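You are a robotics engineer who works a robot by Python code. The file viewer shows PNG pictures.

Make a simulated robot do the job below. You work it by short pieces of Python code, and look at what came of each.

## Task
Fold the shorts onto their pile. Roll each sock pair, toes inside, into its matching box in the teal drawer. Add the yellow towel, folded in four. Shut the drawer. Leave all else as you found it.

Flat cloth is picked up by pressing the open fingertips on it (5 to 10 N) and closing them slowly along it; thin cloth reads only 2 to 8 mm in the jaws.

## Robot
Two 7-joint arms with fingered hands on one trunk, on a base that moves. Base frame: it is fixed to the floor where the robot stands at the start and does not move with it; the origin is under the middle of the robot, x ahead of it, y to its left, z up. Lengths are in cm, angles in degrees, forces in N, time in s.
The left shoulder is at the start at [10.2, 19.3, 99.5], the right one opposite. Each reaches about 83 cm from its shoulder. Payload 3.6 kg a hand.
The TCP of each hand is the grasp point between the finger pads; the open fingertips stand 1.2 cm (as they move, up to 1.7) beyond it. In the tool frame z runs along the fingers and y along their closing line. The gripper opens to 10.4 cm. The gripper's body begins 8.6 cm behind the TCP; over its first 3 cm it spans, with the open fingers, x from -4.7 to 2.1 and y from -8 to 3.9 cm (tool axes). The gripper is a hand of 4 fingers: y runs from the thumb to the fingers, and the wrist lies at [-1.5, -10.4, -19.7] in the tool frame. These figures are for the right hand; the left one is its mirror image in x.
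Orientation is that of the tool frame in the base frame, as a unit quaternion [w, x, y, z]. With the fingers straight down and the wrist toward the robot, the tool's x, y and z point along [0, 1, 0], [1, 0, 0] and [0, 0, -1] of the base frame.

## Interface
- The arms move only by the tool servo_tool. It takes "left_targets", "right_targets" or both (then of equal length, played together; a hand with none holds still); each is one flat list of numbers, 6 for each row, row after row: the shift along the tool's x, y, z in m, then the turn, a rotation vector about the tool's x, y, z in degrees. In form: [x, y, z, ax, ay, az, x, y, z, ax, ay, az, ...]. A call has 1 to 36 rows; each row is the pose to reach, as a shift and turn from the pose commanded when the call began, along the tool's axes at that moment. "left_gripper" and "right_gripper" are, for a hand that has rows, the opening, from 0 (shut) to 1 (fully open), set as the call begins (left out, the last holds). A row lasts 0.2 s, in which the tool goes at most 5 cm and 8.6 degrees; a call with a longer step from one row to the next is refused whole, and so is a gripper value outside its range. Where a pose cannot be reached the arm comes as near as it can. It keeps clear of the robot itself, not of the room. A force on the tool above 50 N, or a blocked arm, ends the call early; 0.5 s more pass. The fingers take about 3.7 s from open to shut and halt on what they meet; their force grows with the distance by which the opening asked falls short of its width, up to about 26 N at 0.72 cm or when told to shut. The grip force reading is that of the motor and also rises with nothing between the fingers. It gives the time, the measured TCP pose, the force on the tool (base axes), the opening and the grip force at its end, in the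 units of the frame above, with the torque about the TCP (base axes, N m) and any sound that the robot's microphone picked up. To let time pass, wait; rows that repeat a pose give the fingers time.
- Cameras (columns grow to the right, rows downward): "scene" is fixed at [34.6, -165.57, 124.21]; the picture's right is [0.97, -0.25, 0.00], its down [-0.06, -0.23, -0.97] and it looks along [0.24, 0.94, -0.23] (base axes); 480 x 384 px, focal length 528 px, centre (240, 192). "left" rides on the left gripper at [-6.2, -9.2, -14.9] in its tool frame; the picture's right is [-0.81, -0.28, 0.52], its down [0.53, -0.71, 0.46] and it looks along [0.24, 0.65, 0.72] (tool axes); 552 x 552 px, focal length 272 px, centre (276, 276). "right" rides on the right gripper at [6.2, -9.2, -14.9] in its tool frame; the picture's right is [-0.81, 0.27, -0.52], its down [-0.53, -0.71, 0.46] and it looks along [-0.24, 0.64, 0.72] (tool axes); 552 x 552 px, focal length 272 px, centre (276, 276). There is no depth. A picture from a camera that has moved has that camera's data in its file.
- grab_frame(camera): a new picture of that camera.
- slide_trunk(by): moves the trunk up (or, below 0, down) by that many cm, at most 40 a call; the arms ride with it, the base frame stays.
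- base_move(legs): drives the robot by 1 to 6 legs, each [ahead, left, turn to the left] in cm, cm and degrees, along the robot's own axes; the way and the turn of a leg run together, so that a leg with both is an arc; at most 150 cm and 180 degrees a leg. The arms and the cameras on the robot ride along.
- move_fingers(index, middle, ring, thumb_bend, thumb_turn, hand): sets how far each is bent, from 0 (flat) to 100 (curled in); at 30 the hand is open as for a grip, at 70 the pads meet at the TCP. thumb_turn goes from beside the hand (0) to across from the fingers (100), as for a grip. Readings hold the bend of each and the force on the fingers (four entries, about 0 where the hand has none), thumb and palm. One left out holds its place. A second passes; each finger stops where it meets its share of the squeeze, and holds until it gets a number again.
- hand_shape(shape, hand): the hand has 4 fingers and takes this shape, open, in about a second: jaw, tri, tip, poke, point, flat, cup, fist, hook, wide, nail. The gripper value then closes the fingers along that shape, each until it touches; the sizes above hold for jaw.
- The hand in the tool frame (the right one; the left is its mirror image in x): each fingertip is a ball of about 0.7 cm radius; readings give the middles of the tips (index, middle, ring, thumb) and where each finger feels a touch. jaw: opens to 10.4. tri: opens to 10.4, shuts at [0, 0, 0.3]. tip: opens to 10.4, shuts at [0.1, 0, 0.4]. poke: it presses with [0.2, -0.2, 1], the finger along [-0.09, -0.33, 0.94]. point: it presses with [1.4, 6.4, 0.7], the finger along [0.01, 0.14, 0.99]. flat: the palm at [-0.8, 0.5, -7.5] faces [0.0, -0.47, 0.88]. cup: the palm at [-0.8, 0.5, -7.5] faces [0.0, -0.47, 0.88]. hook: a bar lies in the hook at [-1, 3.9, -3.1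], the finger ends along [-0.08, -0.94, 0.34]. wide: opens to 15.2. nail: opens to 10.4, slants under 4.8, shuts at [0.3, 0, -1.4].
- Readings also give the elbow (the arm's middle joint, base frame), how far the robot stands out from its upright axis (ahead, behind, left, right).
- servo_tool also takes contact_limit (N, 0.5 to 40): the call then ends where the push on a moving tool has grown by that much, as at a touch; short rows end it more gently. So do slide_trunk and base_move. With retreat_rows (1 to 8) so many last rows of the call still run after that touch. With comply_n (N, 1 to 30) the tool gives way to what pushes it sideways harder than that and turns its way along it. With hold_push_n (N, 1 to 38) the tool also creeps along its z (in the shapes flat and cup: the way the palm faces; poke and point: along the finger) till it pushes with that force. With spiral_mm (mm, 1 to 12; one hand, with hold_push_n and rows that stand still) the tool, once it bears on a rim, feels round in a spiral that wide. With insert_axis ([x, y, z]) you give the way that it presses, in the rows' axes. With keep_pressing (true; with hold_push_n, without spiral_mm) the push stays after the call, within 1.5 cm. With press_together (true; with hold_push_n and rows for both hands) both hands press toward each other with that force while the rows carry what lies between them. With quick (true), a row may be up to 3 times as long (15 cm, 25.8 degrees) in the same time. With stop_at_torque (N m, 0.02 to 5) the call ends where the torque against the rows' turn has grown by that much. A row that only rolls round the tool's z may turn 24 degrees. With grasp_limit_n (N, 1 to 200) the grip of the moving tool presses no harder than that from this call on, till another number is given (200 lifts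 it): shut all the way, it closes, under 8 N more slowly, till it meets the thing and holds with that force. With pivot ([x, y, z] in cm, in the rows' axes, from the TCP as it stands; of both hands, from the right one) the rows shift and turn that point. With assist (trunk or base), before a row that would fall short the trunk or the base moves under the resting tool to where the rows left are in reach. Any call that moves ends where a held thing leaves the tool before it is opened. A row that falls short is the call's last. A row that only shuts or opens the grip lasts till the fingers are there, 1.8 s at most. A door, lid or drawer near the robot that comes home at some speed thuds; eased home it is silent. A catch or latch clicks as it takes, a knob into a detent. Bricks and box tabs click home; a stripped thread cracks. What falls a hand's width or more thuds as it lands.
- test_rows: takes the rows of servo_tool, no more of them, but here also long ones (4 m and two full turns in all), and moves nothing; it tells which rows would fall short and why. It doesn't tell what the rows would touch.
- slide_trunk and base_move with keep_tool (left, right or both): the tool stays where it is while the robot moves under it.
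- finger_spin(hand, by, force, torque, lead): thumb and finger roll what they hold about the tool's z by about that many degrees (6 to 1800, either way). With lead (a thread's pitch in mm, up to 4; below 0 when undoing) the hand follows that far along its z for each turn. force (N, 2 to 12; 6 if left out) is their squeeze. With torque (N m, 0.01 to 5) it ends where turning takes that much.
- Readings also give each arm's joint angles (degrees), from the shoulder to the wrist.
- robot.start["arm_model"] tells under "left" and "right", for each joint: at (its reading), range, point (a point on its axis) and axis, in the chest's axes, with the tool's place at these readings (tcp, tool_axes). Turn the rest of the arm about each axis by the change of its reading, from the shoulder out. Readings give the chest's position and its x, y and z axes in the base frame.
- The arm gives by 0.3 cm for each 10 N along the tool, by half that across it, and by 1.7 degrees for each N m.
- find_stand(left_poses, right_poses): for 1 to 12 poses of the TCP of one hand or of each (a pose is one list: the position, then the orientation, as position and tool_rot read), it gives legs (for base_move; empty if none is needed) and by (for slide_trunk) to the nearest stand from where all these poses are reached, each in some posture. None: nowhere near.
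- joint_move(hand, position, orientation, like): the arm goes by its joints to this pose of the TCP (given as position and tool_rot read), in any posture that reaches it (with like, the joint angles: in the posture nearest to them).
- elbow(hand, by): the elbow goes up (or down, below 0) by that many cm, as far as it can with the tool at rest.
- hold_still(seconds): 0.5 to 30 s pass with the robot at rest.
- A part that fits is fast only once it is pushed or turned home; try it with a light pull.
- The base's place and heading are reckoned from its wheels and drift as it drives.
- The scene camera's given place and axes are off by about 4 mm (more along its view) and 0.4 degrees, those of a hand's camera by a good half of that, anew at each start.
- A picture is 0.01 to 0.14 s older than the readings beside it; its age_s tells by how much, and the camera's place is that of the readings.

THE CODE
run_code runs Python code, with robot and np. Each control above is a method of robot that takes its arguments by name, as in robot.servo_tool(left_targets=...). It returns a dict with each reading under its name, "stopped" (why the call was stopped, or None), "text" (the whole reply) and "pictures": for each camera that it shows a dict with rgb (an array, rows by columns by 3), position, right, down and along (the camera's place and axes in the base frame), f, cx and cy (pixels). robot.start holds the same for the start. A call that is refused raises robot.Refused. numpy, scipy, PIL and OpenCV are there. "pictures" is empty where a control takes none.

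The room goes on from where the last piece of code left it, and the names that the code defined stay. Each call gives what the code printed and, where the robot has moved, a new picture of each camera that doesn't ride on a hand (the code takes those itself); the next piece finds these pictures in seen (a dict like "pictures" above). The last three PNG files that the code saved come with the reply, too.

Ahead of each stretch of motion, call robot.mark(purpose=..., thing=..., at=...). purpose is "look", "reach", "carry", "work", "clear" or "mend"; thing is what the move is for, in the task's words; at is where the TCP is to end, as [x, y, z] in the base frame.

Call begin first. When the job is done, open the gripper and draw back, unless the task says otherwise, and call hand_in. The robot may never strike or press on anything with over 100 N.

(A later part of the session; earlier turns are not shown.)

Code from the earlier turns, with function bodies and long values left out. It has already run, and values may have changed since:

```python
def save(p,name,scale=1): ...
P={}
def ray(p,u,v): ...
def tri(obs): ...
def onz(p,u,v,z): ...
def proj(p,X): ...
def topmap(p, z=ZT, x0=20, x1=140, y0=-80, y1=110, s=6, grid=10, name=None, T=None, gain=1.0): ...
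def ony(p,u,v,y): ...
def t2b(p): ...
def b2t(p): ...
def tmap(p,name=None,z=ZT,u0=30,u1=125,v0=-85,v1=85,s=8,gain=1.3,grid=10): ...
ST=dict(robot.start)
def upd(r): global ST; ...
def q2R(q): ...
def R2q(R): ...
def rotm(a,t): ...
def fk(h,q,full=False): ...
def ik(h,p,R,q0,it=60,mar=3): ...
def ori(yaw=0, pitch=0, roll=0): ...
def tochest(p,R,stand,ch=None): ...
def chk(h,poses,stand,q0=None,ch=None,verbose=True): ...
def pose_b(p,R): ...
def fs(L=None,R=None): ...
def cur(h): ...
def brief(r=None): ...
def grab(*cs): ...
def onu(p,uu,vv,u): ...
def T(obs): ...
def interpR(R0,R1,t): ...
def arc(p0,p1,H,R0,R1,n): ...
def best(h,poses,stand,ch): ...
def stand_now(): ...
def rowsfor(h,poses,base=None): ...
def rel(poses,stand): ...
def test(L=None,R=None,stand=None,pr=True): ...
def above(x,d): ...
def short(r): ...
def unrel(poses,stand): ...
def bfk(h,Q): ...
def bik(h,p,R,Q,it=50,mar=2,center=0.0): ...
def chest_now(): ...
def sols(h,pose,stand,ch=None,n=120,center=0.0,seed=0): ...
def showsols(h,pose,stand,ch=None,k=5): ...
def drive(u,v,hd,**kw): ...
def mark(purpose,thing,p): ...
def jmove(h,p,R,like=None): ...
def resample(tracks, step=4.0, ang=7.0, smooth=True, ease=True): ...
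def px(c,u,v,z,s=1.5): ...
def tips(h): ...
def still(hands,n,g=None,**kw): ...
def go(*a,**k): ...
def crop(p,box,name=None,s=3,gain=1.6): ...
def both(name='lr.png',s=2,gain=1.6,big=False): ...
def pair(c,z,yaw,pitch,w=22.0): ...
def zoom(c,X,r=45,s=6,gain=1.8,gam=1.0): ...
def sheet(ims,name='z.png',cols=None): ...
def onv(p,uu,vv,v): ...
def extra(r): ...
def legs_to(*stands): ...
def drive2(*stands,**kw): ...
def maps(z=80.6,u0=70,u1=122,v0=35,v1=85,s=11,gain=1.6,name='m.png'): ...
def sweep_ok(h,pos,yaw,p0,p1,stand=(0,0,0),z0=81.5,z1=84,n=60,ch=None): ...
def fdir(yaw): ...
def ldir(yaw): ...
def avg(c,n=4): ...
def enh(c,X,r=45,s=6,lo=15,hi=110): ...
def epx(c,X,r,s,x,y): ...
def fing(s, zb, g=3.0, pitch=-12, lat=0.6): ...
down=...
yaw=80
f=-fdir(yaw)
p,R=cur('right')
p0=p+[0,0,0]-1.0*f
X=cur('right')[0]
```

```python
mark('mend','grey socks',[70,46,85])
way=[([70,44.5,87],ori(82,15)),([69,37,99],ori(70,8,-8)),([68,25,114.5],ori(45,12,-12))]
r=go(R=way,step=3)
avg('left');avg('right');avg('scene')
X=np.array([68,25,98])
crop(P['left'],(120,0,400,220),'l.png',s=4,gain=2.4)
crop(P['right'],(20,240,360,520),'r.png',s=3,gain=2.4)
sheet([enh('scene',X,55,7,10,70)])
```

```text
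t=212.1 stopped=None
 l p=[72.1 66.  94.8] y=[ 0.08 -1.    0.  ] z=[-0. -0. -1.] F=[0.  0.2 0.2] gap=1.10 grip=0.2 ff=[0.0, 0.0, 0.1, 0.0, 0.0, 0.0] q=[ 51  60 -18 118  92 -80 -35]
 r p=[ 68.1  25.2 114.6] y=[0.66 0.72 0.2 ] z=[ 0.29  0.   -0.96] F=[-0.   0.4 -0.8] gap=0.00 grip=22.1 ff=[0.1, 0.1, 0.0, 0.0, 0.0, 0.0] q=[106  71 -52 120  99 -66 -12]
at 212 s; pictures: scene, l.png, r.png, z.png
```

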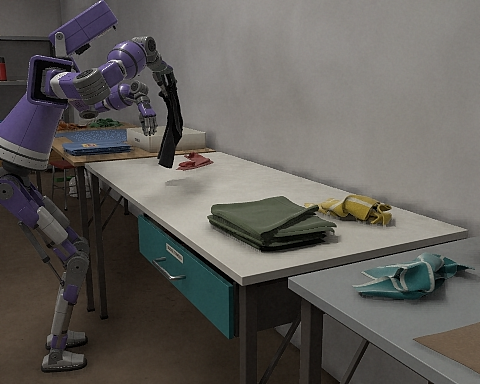

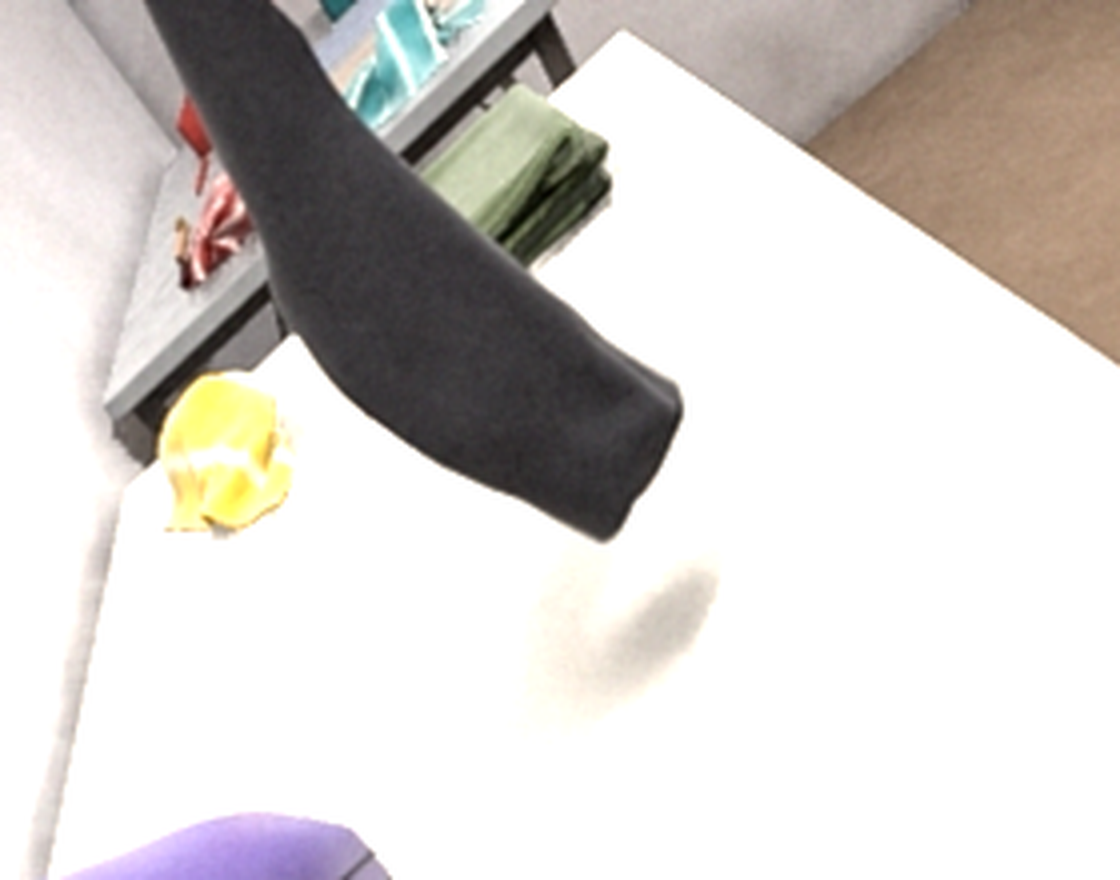

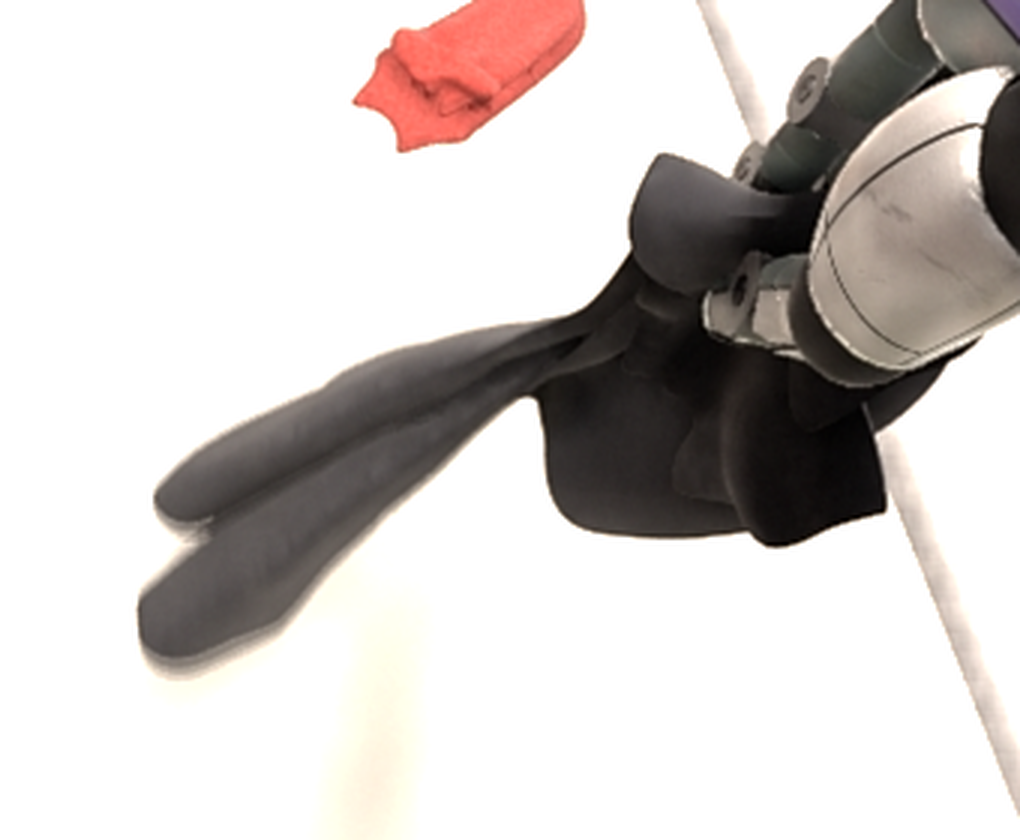

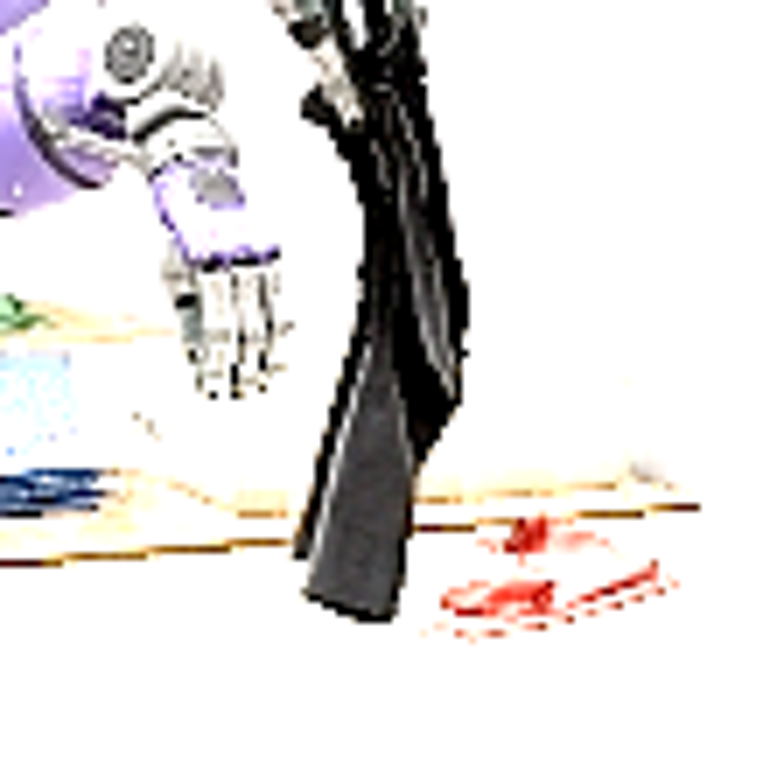

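```python
print('left sock near corner',T([(P['left'],120+681/4,405/4),epx('scene',X,55,7,297,555),(P['right'],20+160/3,240+505/3)]))
o,d=ray(P['left'],120+607/4,540/4);o=b2t(o);d=b2t(d);print([(o+d*t).round(1) for t in (58,60,62,64)])
print('right sock near',T([epx('scene',X,55,7,305,595),(P['right'],20+150/3,240+640/3)]))
pp=epx('scene',X,55,7,392,620);print([onv(pp[0],pp[1],pp[2],v) for v in (22,25,28)])
```

```text
left sock near corner (array([63.2, 26.6, 89.4]), [0.47, 0.65, 0.78])
[array([68.4, 22.2, 85.1]), array([68.5, 20.4, 84.3]), array([68.6, 18.6, 83.4]), array([68.8, 16.8, 82.6])]
right sock near (array([62.9, 22.9, 87.5]), [0.94, 0.94])
[array([66.6, 22. , 85.6]), array([67.7, 25. , 85. ]), array([68.9, 28. , 84.4])]
at 212 s; pictures: none, as the robot has not moved
```

```python
A=np.array([65.5,17,0]);h=fdir(77)
down=[(A+[0,0,113],ori(27,12,-12)),(A+1*h+[0,0,110],ori(25,12,-12)),(A+7*h+[0,0,108],ori(28,10,-12)),(A+15*h+[0,0,103.5],ori(45,5,-10)),(A+23*h+[0,0,96],ori(75,-5,-6)),(A+28*h+[0,0,89],ori(100,-8,0)),(A+30*h+[-1,0,85.5],ori(110,-5,0))]
r=go(R=down,step=3)
avg('left');avg('right');avg('scene')
sheet([enh('left',[65,32,82],80,6,10,80),enh('scene',[67,35,83],30,14,15,100)])
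crop(P['right'],(130,230,552,552),'r.png',s=2,gain=2.6)
maps(z=80.8,u0=45,u1=85,v0=10,v1=60,gain=2.4,s=12)
```

```text
t=218.7 stopped=None
 l p=[72.1 66.  94.8] y=[ 0.08 -1.    0.  ] z=[-0. -0. -1.] F=[ 0.1 -0.2  0.1] gap=1.10 grip=0.0 ff=[0.0, 0.0, 0.0, 0.0, 0.0, 0.0] q=[ 51  60 -18 118  92 -80 -35]
 r p=[71.3 46.2 85.4] y=[-0.34  0.93 -0.09] z=[ 0.03 -0.08 -1.  ] F=[-0.2  0.  -0.9] gap=0.00 grip=22.6 ff=[0.0, 0.0, 0.1, 0.0, 0.0, 0.1] q=[ 91  20 -77  83  95 -77 -67]
at 219 s; pictures: scene, z.png, r.png, m.png
```

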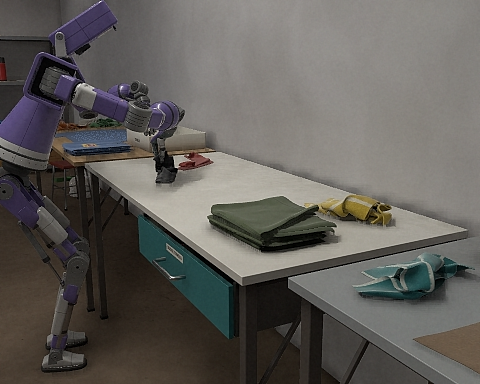

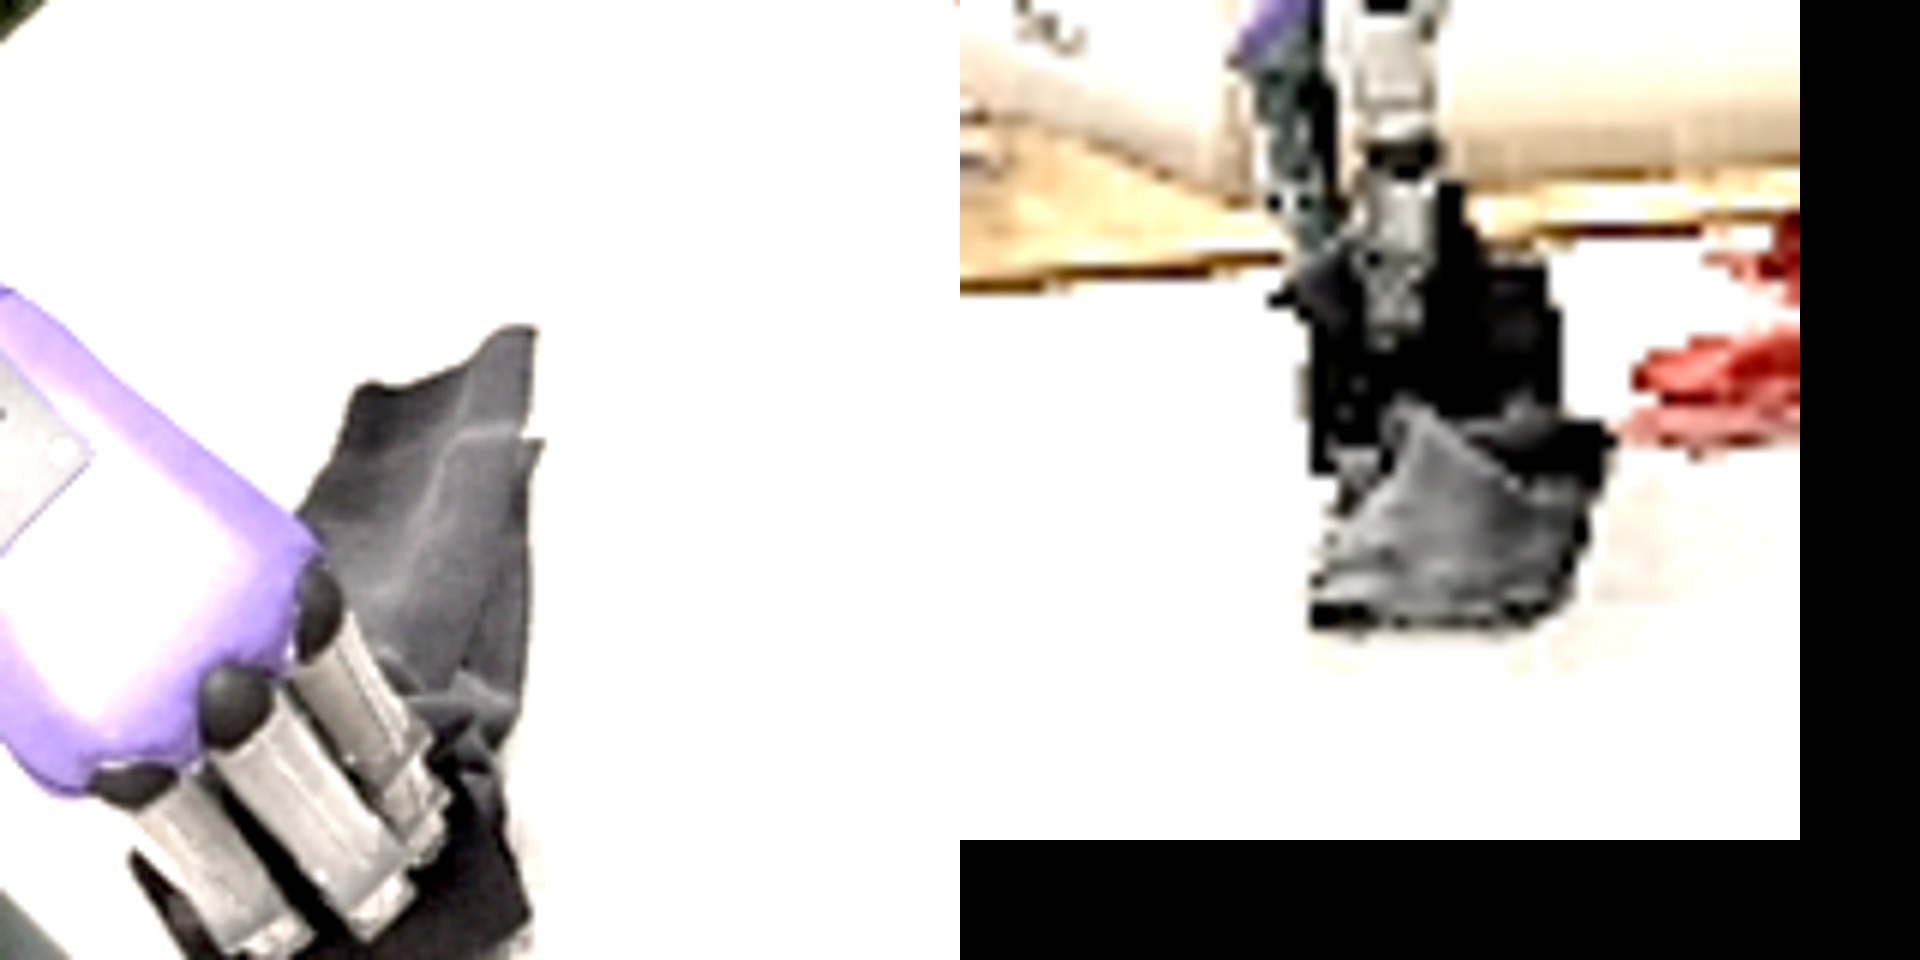

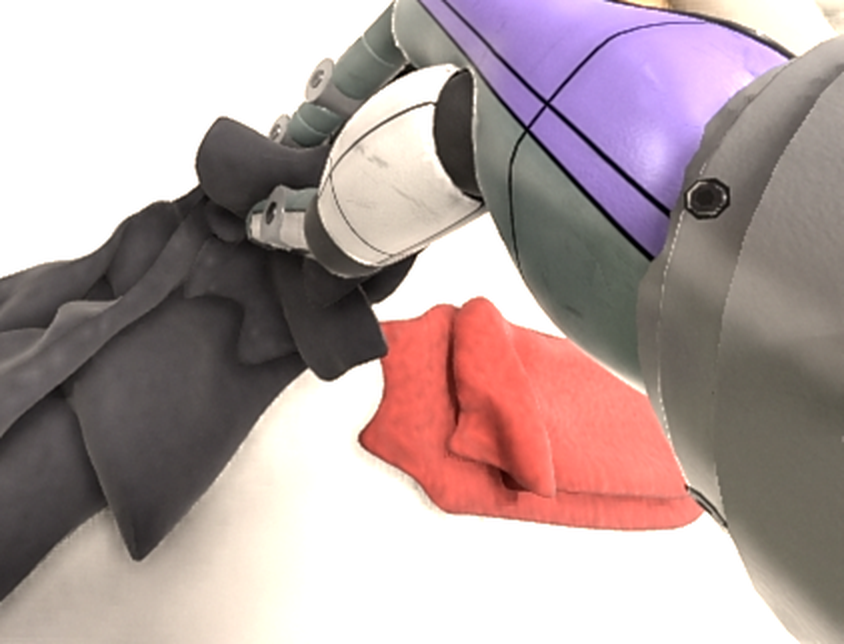

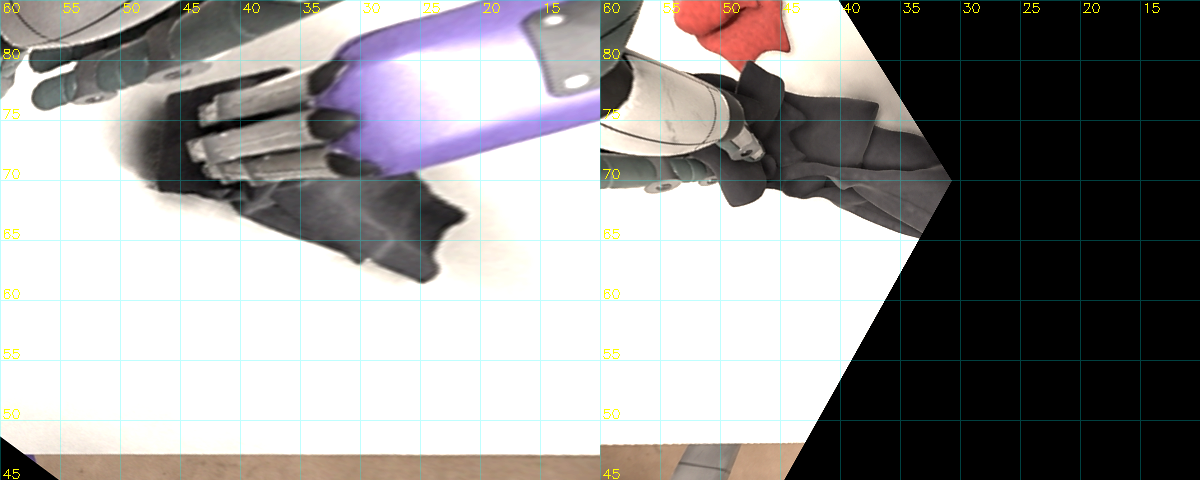

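```python
mark('work','grey socks',[71,43,82.6])
yaw=86;f=-fdir(yaw)
p,R=cur('right')
p0=np.array([71.2,46.4,0])
r=go(R=[(p0+[0,0,84.6],ori(95,5)),(p0+1.4*f+[0,0,83.8],ori(yaw+3,22)),(p0+3.4*f+[0,0,82.6],ori(yaw,40))],step=1,ang=6)
avg('left');avg('right');avg('scene')
X=cur('right')[0]
sheet([enh('left',X,60,5,10,80),enh('right',X,100,3,10,80)],cols=3)
```

```text
t=221.3 stopped=None
 l p=[72.1 66.  94.8] y=[ 0.08 -1.    0.  ] z=[-0. -0. -1.] F=[-0.  -0.1  0.2] gap=1.10 grip=0.0 ff=[0.0, 0.0, 0.0, 0.0, 0.0, 0.0] q=[ 51  60 -18 118  92 -80 -35]
 r p=[71.  42.9 82.7] y=[0.05 0.76 0.64] z=[ 0.05  0.64 -0.77] F=[0.1 0.9 0.7] gap=0.00 grip=22.3 ff=[0.1, 0.1, 0.0, 0.1, 0.0, 0.0] q=[ 64  31 -53  72 128 -67 -95]
at 221 s; pictures: scene, z.png
```

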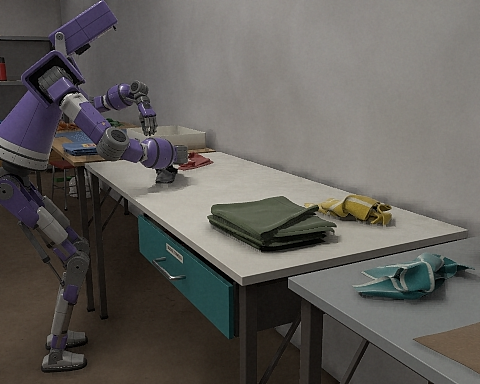

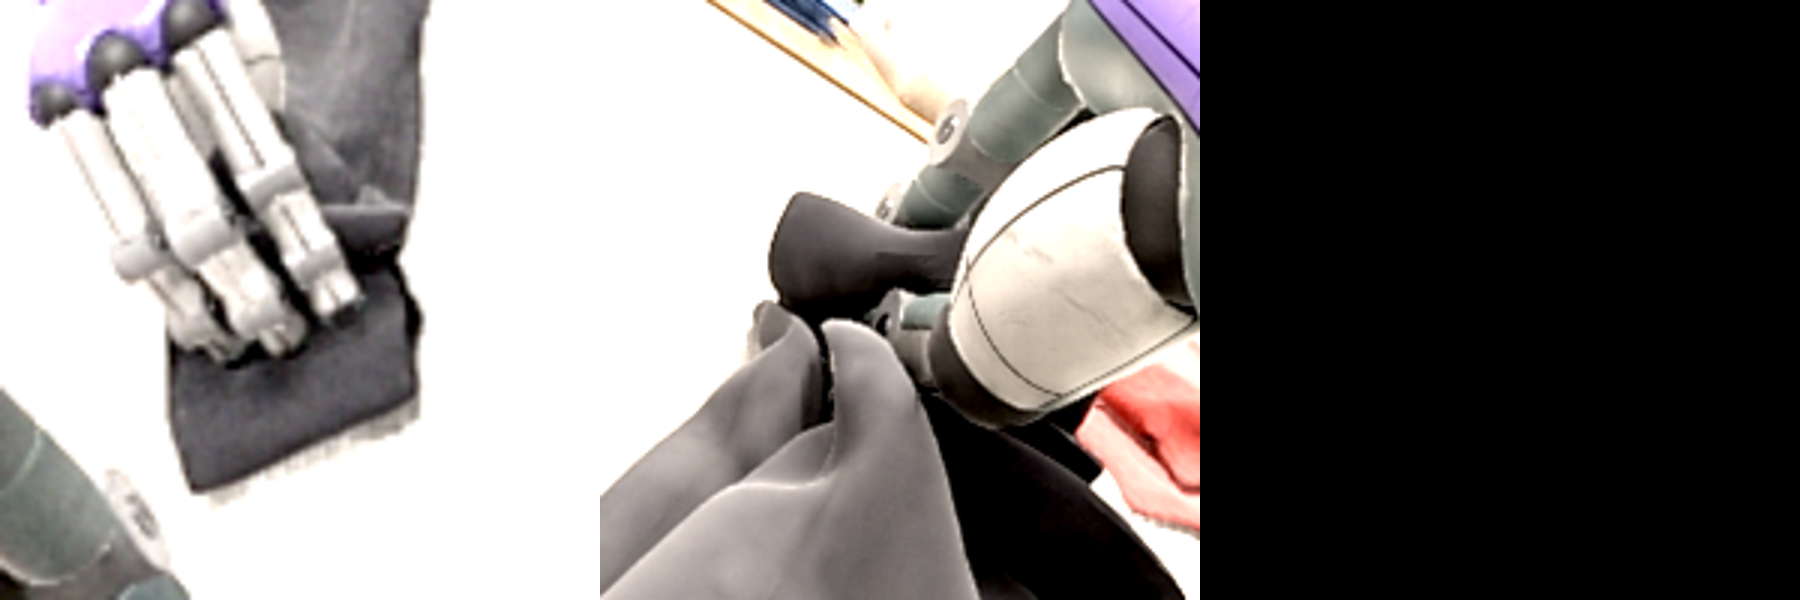

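```python
for q in [(190,490),(415,410)]:
    pp=epx('left',X,60,5,*q);print(px(pp[0],pp[1],pp[2],81.2,1))
p,R=cur('right')
r=go(R=[(p+0.6*f+[0,0,.5],R),(p+1.5*f+[0,0,.9],R)],gr=.18,step=.4,show=False)
r=go(R=[(p+5*f+[0,0,2],ori(yaw,38)),(p+8*f+[0,0,7],ori(yaw,15))],step=1.5)
avg('left');avg('right');avg('scene')
X=np.array([71,43,82])
sheet([enh('left',X,70,5,10,80),enh('right',X,100,3.5,10,80),enh('scene',X,20,14,15,110)],cols=3)
maps(z=82,u0=55,u1=85,v0=18,v1=58,gain=2.4,s=15)
```

```text
[76.8 45.8 81.2]
[69.4 47.6 81.2]
t=225.1 stopped=None
 l p=[72.1 66.  94.8] y=[ 0.08 -1.    0.  ] z=[-0. -0. -1.] F=[-0.2 -0.3 -0.1] gap=1.10 grip=0.1 ff=[0.0, 0.0, 0.0, 0.0, 0.1, 0.0] q=[ 51  60 -18 118  92 -80 -35]
 r p=[70.5 34.9 89.6] y=[0.07 0.96 0.26] z=[ 0.02  0.26 -0.96] F=[ 0.   0.1 -0.5] gap=1.98 grip=0.1 ff=[0.1, 0.1, 0.0, 0.1, 0.1, 0.0] q=[ 79  45 -60  91 112 -68 -68]
at 225 s; pictures: scene, m.png
```

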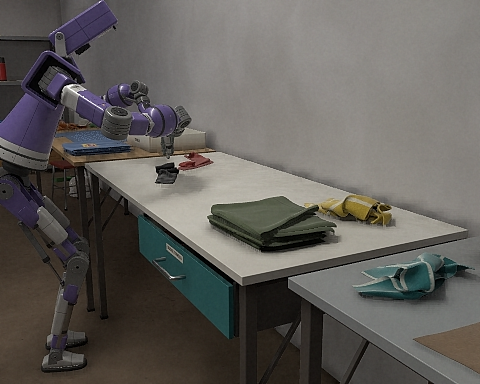

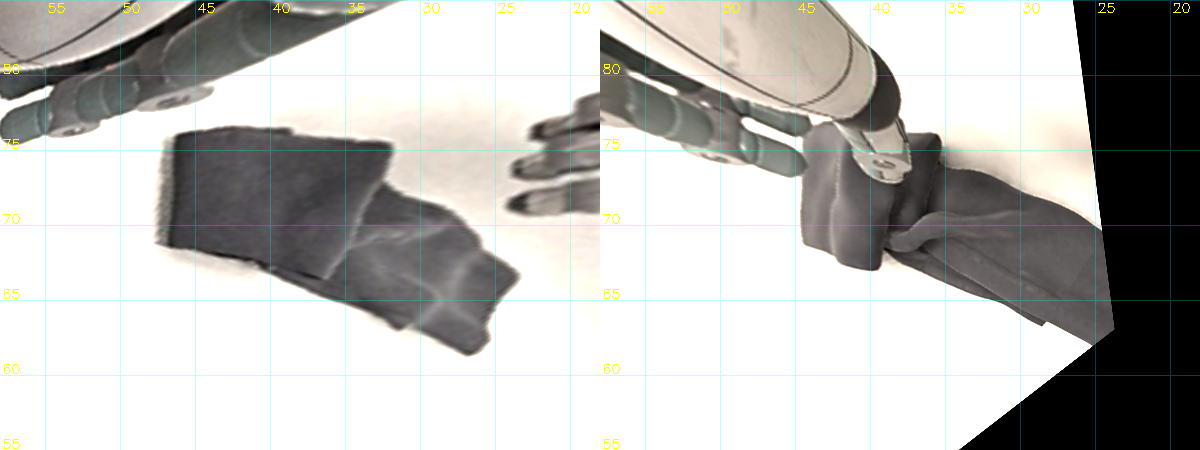

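```python
sheet([enh('left',X,70,4.5,10,80),enh('right',X,90,3.5,10,80),enh('scene',X,20,14,15,110)],cols=3)
```

```text
at 225 s; pictures: z.png
```

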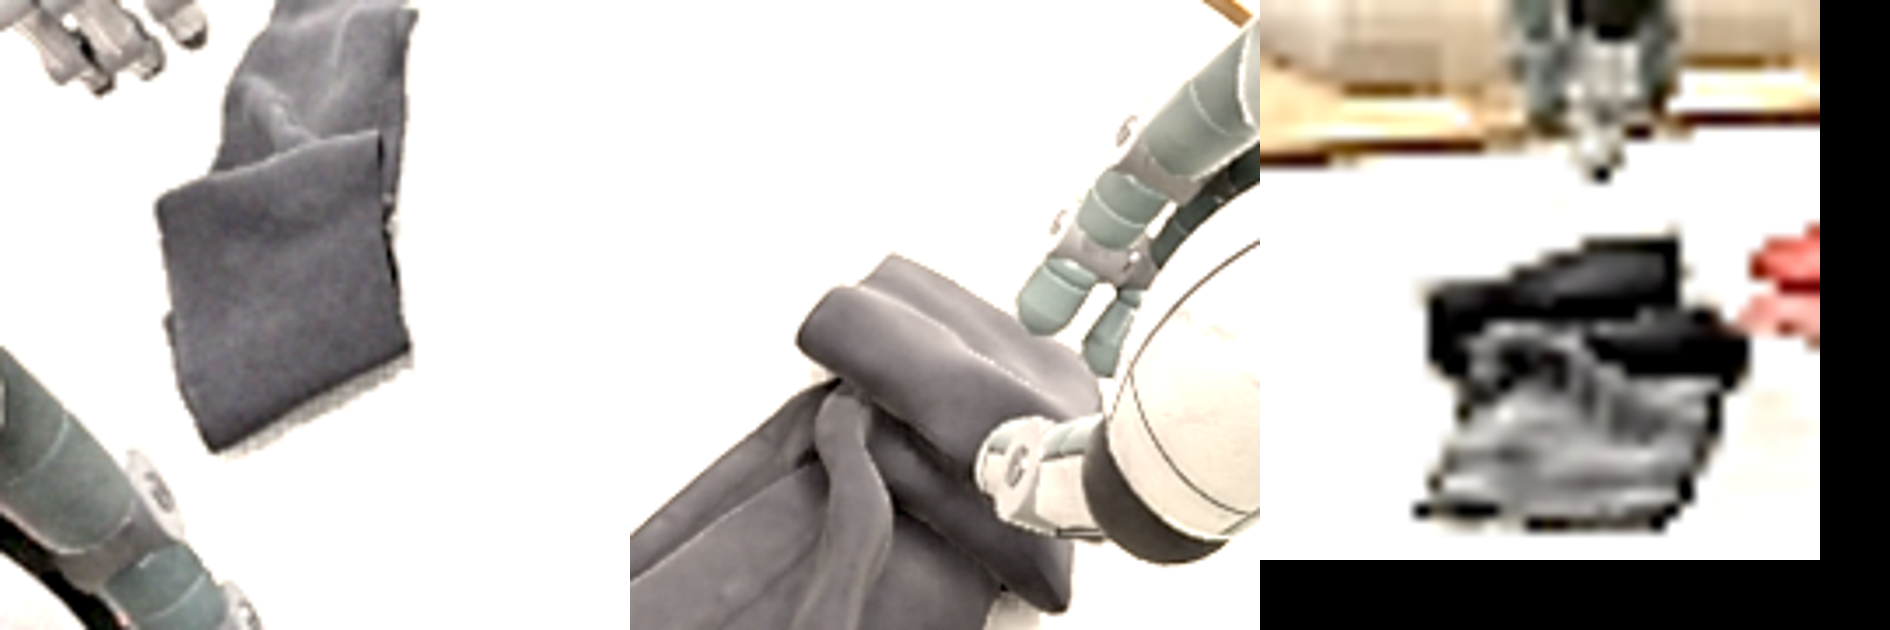

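```python
print('near apex',T([epx('left',X,70,4.5,378,133),epx('right',X,90,3.5,180,322),epx('scene',X,20,14,170,300)]))
print('far apex',T([epx('left',X,70,4.5,158,205),epx('scene',X,20,14,415,240)]))
for q in [(213,450),(410,347)]:
    pp=epx('left',X,70,4.5,*q);print('rear',px(pp[0],pp[1],pp[2],80.9,1))
print('pleat',T([epx('right',X,90,3.5,437,608),epx('scene',X,20,14,487,350)]))
```

```text
near apex (array([66.4, 38.8, 83.4]), [0.31, 0.54, 0.64])
far apex (array([73.7, 37.2, 84.8]), [0.65, 0.65])
rear [76.3 44.9 80.9]
rear [68.7 45.6 80.9]
pleat (array([75.6, 36. , 81.3]), [0.76, 0.76])
at 225 s; pictures: none, as the robot has not moved
```

```python
def by_thumb(h,pt,g,R):
    return (np.array(pt,float)-R@np.array([0,-(g/2+.75),.25]),R)
def by_fing(h,pt,g,R):
    return (np.array(pt,float)-R@np.array([0,g/2+.7,.38]),R)
yl=-102
TH0=np.array([71.9,47.0,81.0])
a=by_thumb('left',TH0,7.2,ori(yl,17))
mark('work','grey socks',a[0])
oR=ori(75,30)
r=go(L=[(a[0]+[0,3,6],a[1]),(a[0]+[0,0.3,2.3],a[1])],R=[([67.5,29,86],oR),([67.3,30.3,82.2],oR)],gl=.69,gr=.05,step=3,show=False)
r=still(['right'],5,hold_push_n=2.5)
r=go(L=[a],step=.8)
print(tips('left'))
avg('left');avg('right');avg('scene')
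X=np.array([71,42,82])
sheet([enh('left',X,90,3.5,10,80),enh('right',X,90,3.5,10,80),enh('scene',X,20,14,15,110)],cols=3)
```

```text
>> left_mean force: [0.15, -0.11, 0.09]
   >> right_mean force: [0.11, -0.36, 0.73]
t=230.3 stopped=None
 l p=[71.  43.  82.5] y=[-0.2  -0.94  0.29] z=[-0.06 -0.29 -0.96] F=[ 0.  -0.3 -0.1] gap=7.07 grip=0.0 ff=[0.0, 0.0, 0.1, 0.1, 0.1, 0.0] q=[ 56  25 -38  93  81 -68 -57]
 r p=[67.3 30.6 81.9] y=[0.22 0.84 0.49] z=[ 0.13  0.48 -0.87] F=[0.1 0.3 2.2] gap=0.49 grip=0.1 ff=[0.1, 0.0, 0.0, 0.1, 0.0, 0.1] q=[ 58  51 -51  84 128 -60 -92]
[[69.6 39.1 83.3]
 [71.2 38.5 83.4]
 [72.8 38.4 83.8]
 [71.9 47.  81. ]]
at 230 s; pictures: scene, z.png
```

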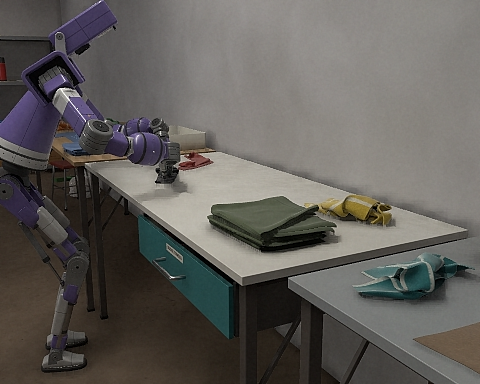

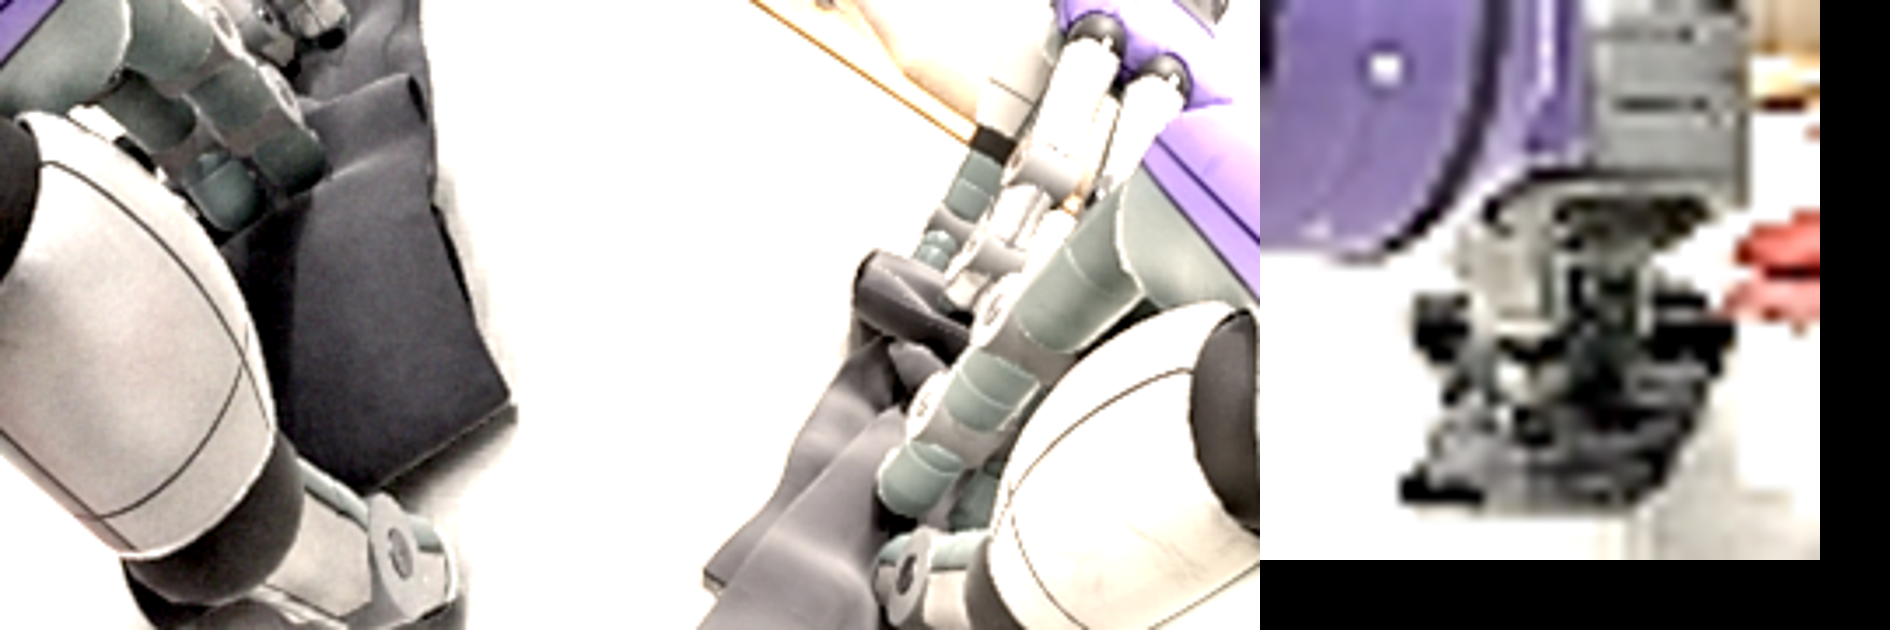

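```python
fl=fdir(yl)
b=by_thumb('left',TH0+0.6*fl,3.8,ori(yl,17))
r=go(L=[b],gl=.365,step=.28,smooth=False)
print(tips('left'))
avg('left');avg('right');avg('scene')
sheet([enh('left',X,90,3.5,10,80),enh('right',X,90,3.5,10,80),enh('scene',X,20,14,15,110)],cols=3)
```

```text
t=231.9 stopped=None
 l p=[71.3 44.  82. ] y=[-0.2  -0.94  0.29] z=[-0.06 -0.29 -0.96] F=[-0.  -0.1  0.2] gap=2.43 grip=2.3 ff=[0.0, 0.1, 0.0, 0.1, 0.1, 0.0] q=[ 55  26 -38  92  82 -69 -59]
 r p=[67.3 30.6 82. ] y=[0.22 0.84 0.49] z=[ 0.13  0.48 -0.87] F=[0.1 0.5 3.5] gap=0.27 grip=0.1 ff=[0.1, 0.0, 0.0, 0.0, 0.1, 0.0] q=[ 58  51 -51  84 128 -60 -92]
[[70.2 42.3 82.1]
 [71.9 41.8 82.2]
 [73.6 41.9 82.5]
 [71.4 45.4 81.6]]
at 232 s; pictures: scene, z.png
```

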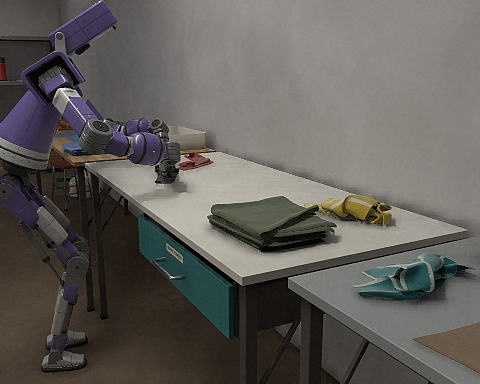

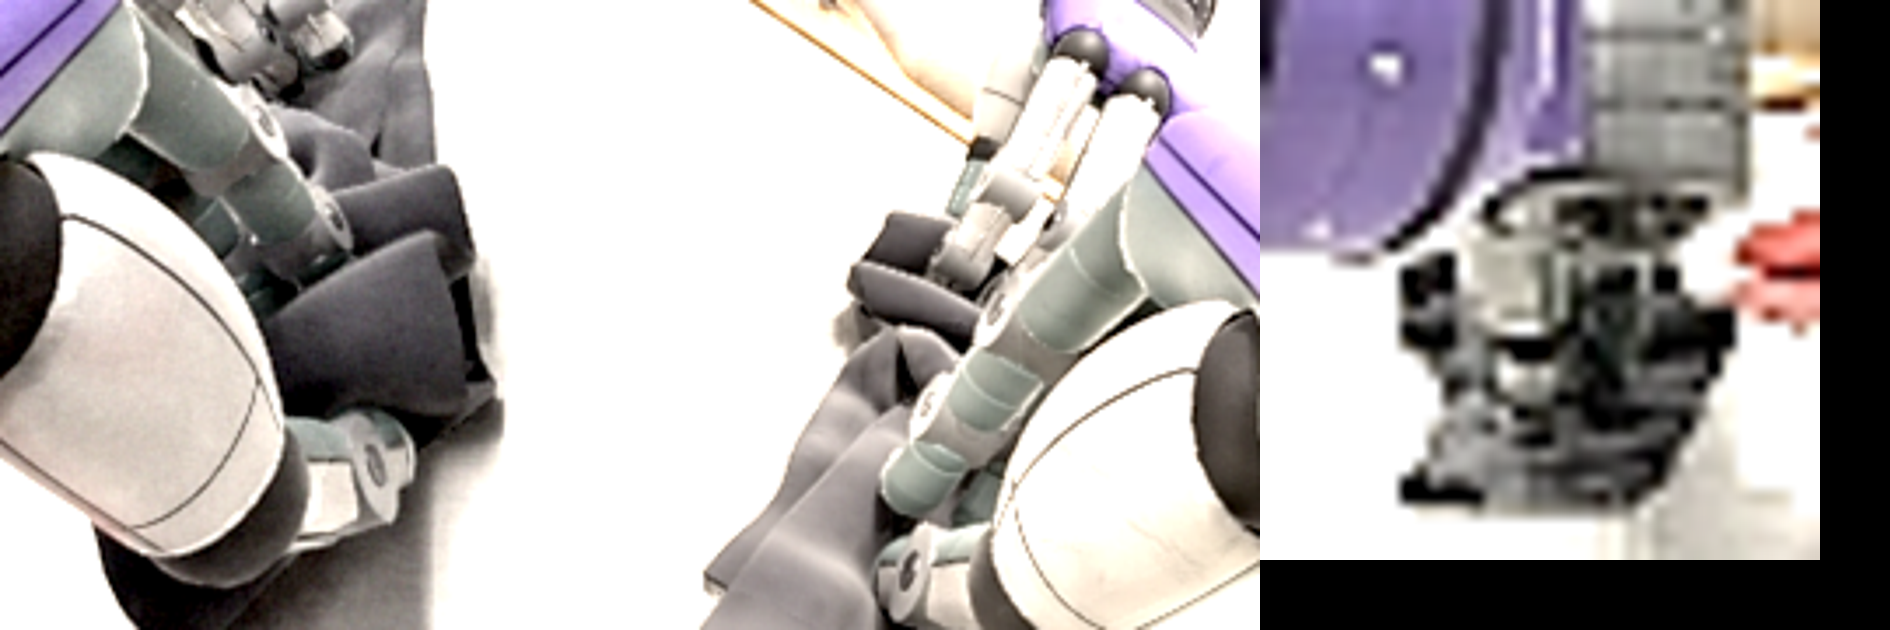

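```python
p,R=cur('left');pr,Rr_=cur('right')
r=go(L=[(p,R),(p+[0,0,.1],R)],R=[(pr+[0,-.5,2],Rr_),([66,22,90],ori(75,8))],gl=0,step=2,show=False,grasp_limit_n=16)
print(tips('left'),ST['left_finger_gap'])
r=go(L=[(p+0.5*fl+[0,0,1.3],ori(yl,-10)),(p+1.5*fl+[0,0,2.0],ori(yl,-40)),(p+3.0*fl+[0,0,1.6],ori(yl,-62))],ang=6)
avg('left');avg('right');avg('scene')
X=np.array([70.5,41,82.5])
sheet([enh('left',X,90,3.5,10,80),enh('right',X,70,4.5,10,80),enh('scene',X,20,14,15,110)],cols=3)
```

```text
[[70.5 42.9 82.1]
 [72.2 42.5 82.1]
 [73.8 42.6 82.4]
 [71.4 44.7 81.8]] 0.91
t=237.8 stopped=None
 l p=[70.7 41.  83.7] y=[-0.1  -0.46 -0.88] z=[ 0.18  0.86 -0.47] F=[-0.5 -0.3  0.9] gap=0.53 grip=15.8 ff=[0.0, 0.1, 0.0, 0.0, 0.1, 0.0] q=[  94  -12  -90   54   60 -105  -22]
 r p=[66.  21.9 89.8] y=[0.26 0.95 0.15] z=[ 0.03  0.14 -0.99] F=[-0.1  0.1 -0.6] gap=0.38 grip=0.1 ff=[0.1, 0.0, 0.0, 0.1, 0.0, 0.0] q=[ 74  64 -54  96 114 -68 -70]
at 238 s; pictures: scene, z.png
```

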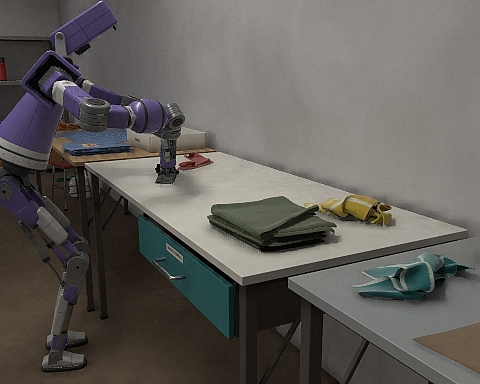

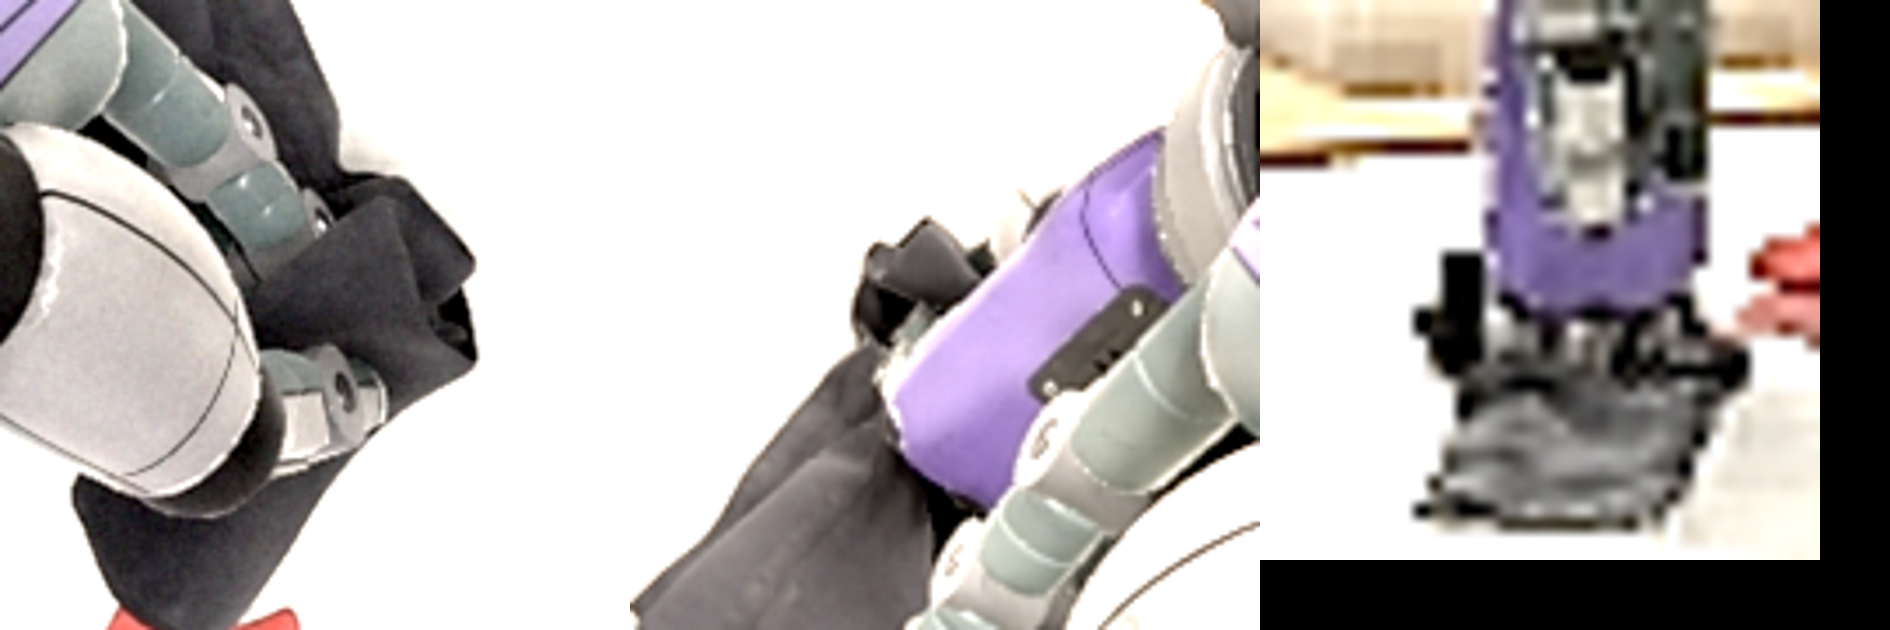

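```python
p,R=cur('left')
print(short(test([(p+1.0*fl,ori(yl,-60)),(p+4.5*fl+[0,0,.8],ori(yl,-52))],None,pr=False)))
r=go(L=[(p+1.0*fl+[0,0,0],ori(yl,-58))],step=.6,show=False)
r=go(L=[(p+2.2*fl+[0,0,.5],ori(yl,-55)),(p+4.0*fl+[0,0,.8],ori(yl,-48))],gl=.26,step=.6,show=False)
r=go(L=[(p+4.5*fl+[0,0,3],ori(yl,-25)),(p+0*fl+[0,0,6],ori(yl,15))],gl=.65)
avg('left');avg('right');avg('scene')
sheet([enh('left',X,90,3.5,10,80),enh('right',X,70,4.5,10,80),enh('scene',X,20,14,15,110)],cols=3)
maps(z=82.5,u0=55,u1=85,v0=18,v1=58,gain=2.4,s=15)
```

```text
every row is in reach
t=242.9 stopped=None
 l p=[70.6 41.  89.6] y=[-0.2  -0.94  0.26] z=[-0.05 -0.25 -0.97] F=[ 0.2 -0.1 -0.5] gap=6.73 grip=0.0 ff=[0.0, 0.1, 0.1, 0.0, 0.1, 0.0] q=[ 75  33 -59 100  89 -58 -41]
 r p=[65.9 21.9 89.8] y=[0.26 0.95 0.15] z=[ 0.03  0.14 -0.99] F=[ 0.2 -0.  -0.4] gap=0.38 grip=0.2 ff=[0.0, 0.1, 0.1, 0.0, 0.0, 0.1] q=[ 74  64 -54  96 114 -68 -70]
at 243 s; pictures: scene, z.png, m.png
```

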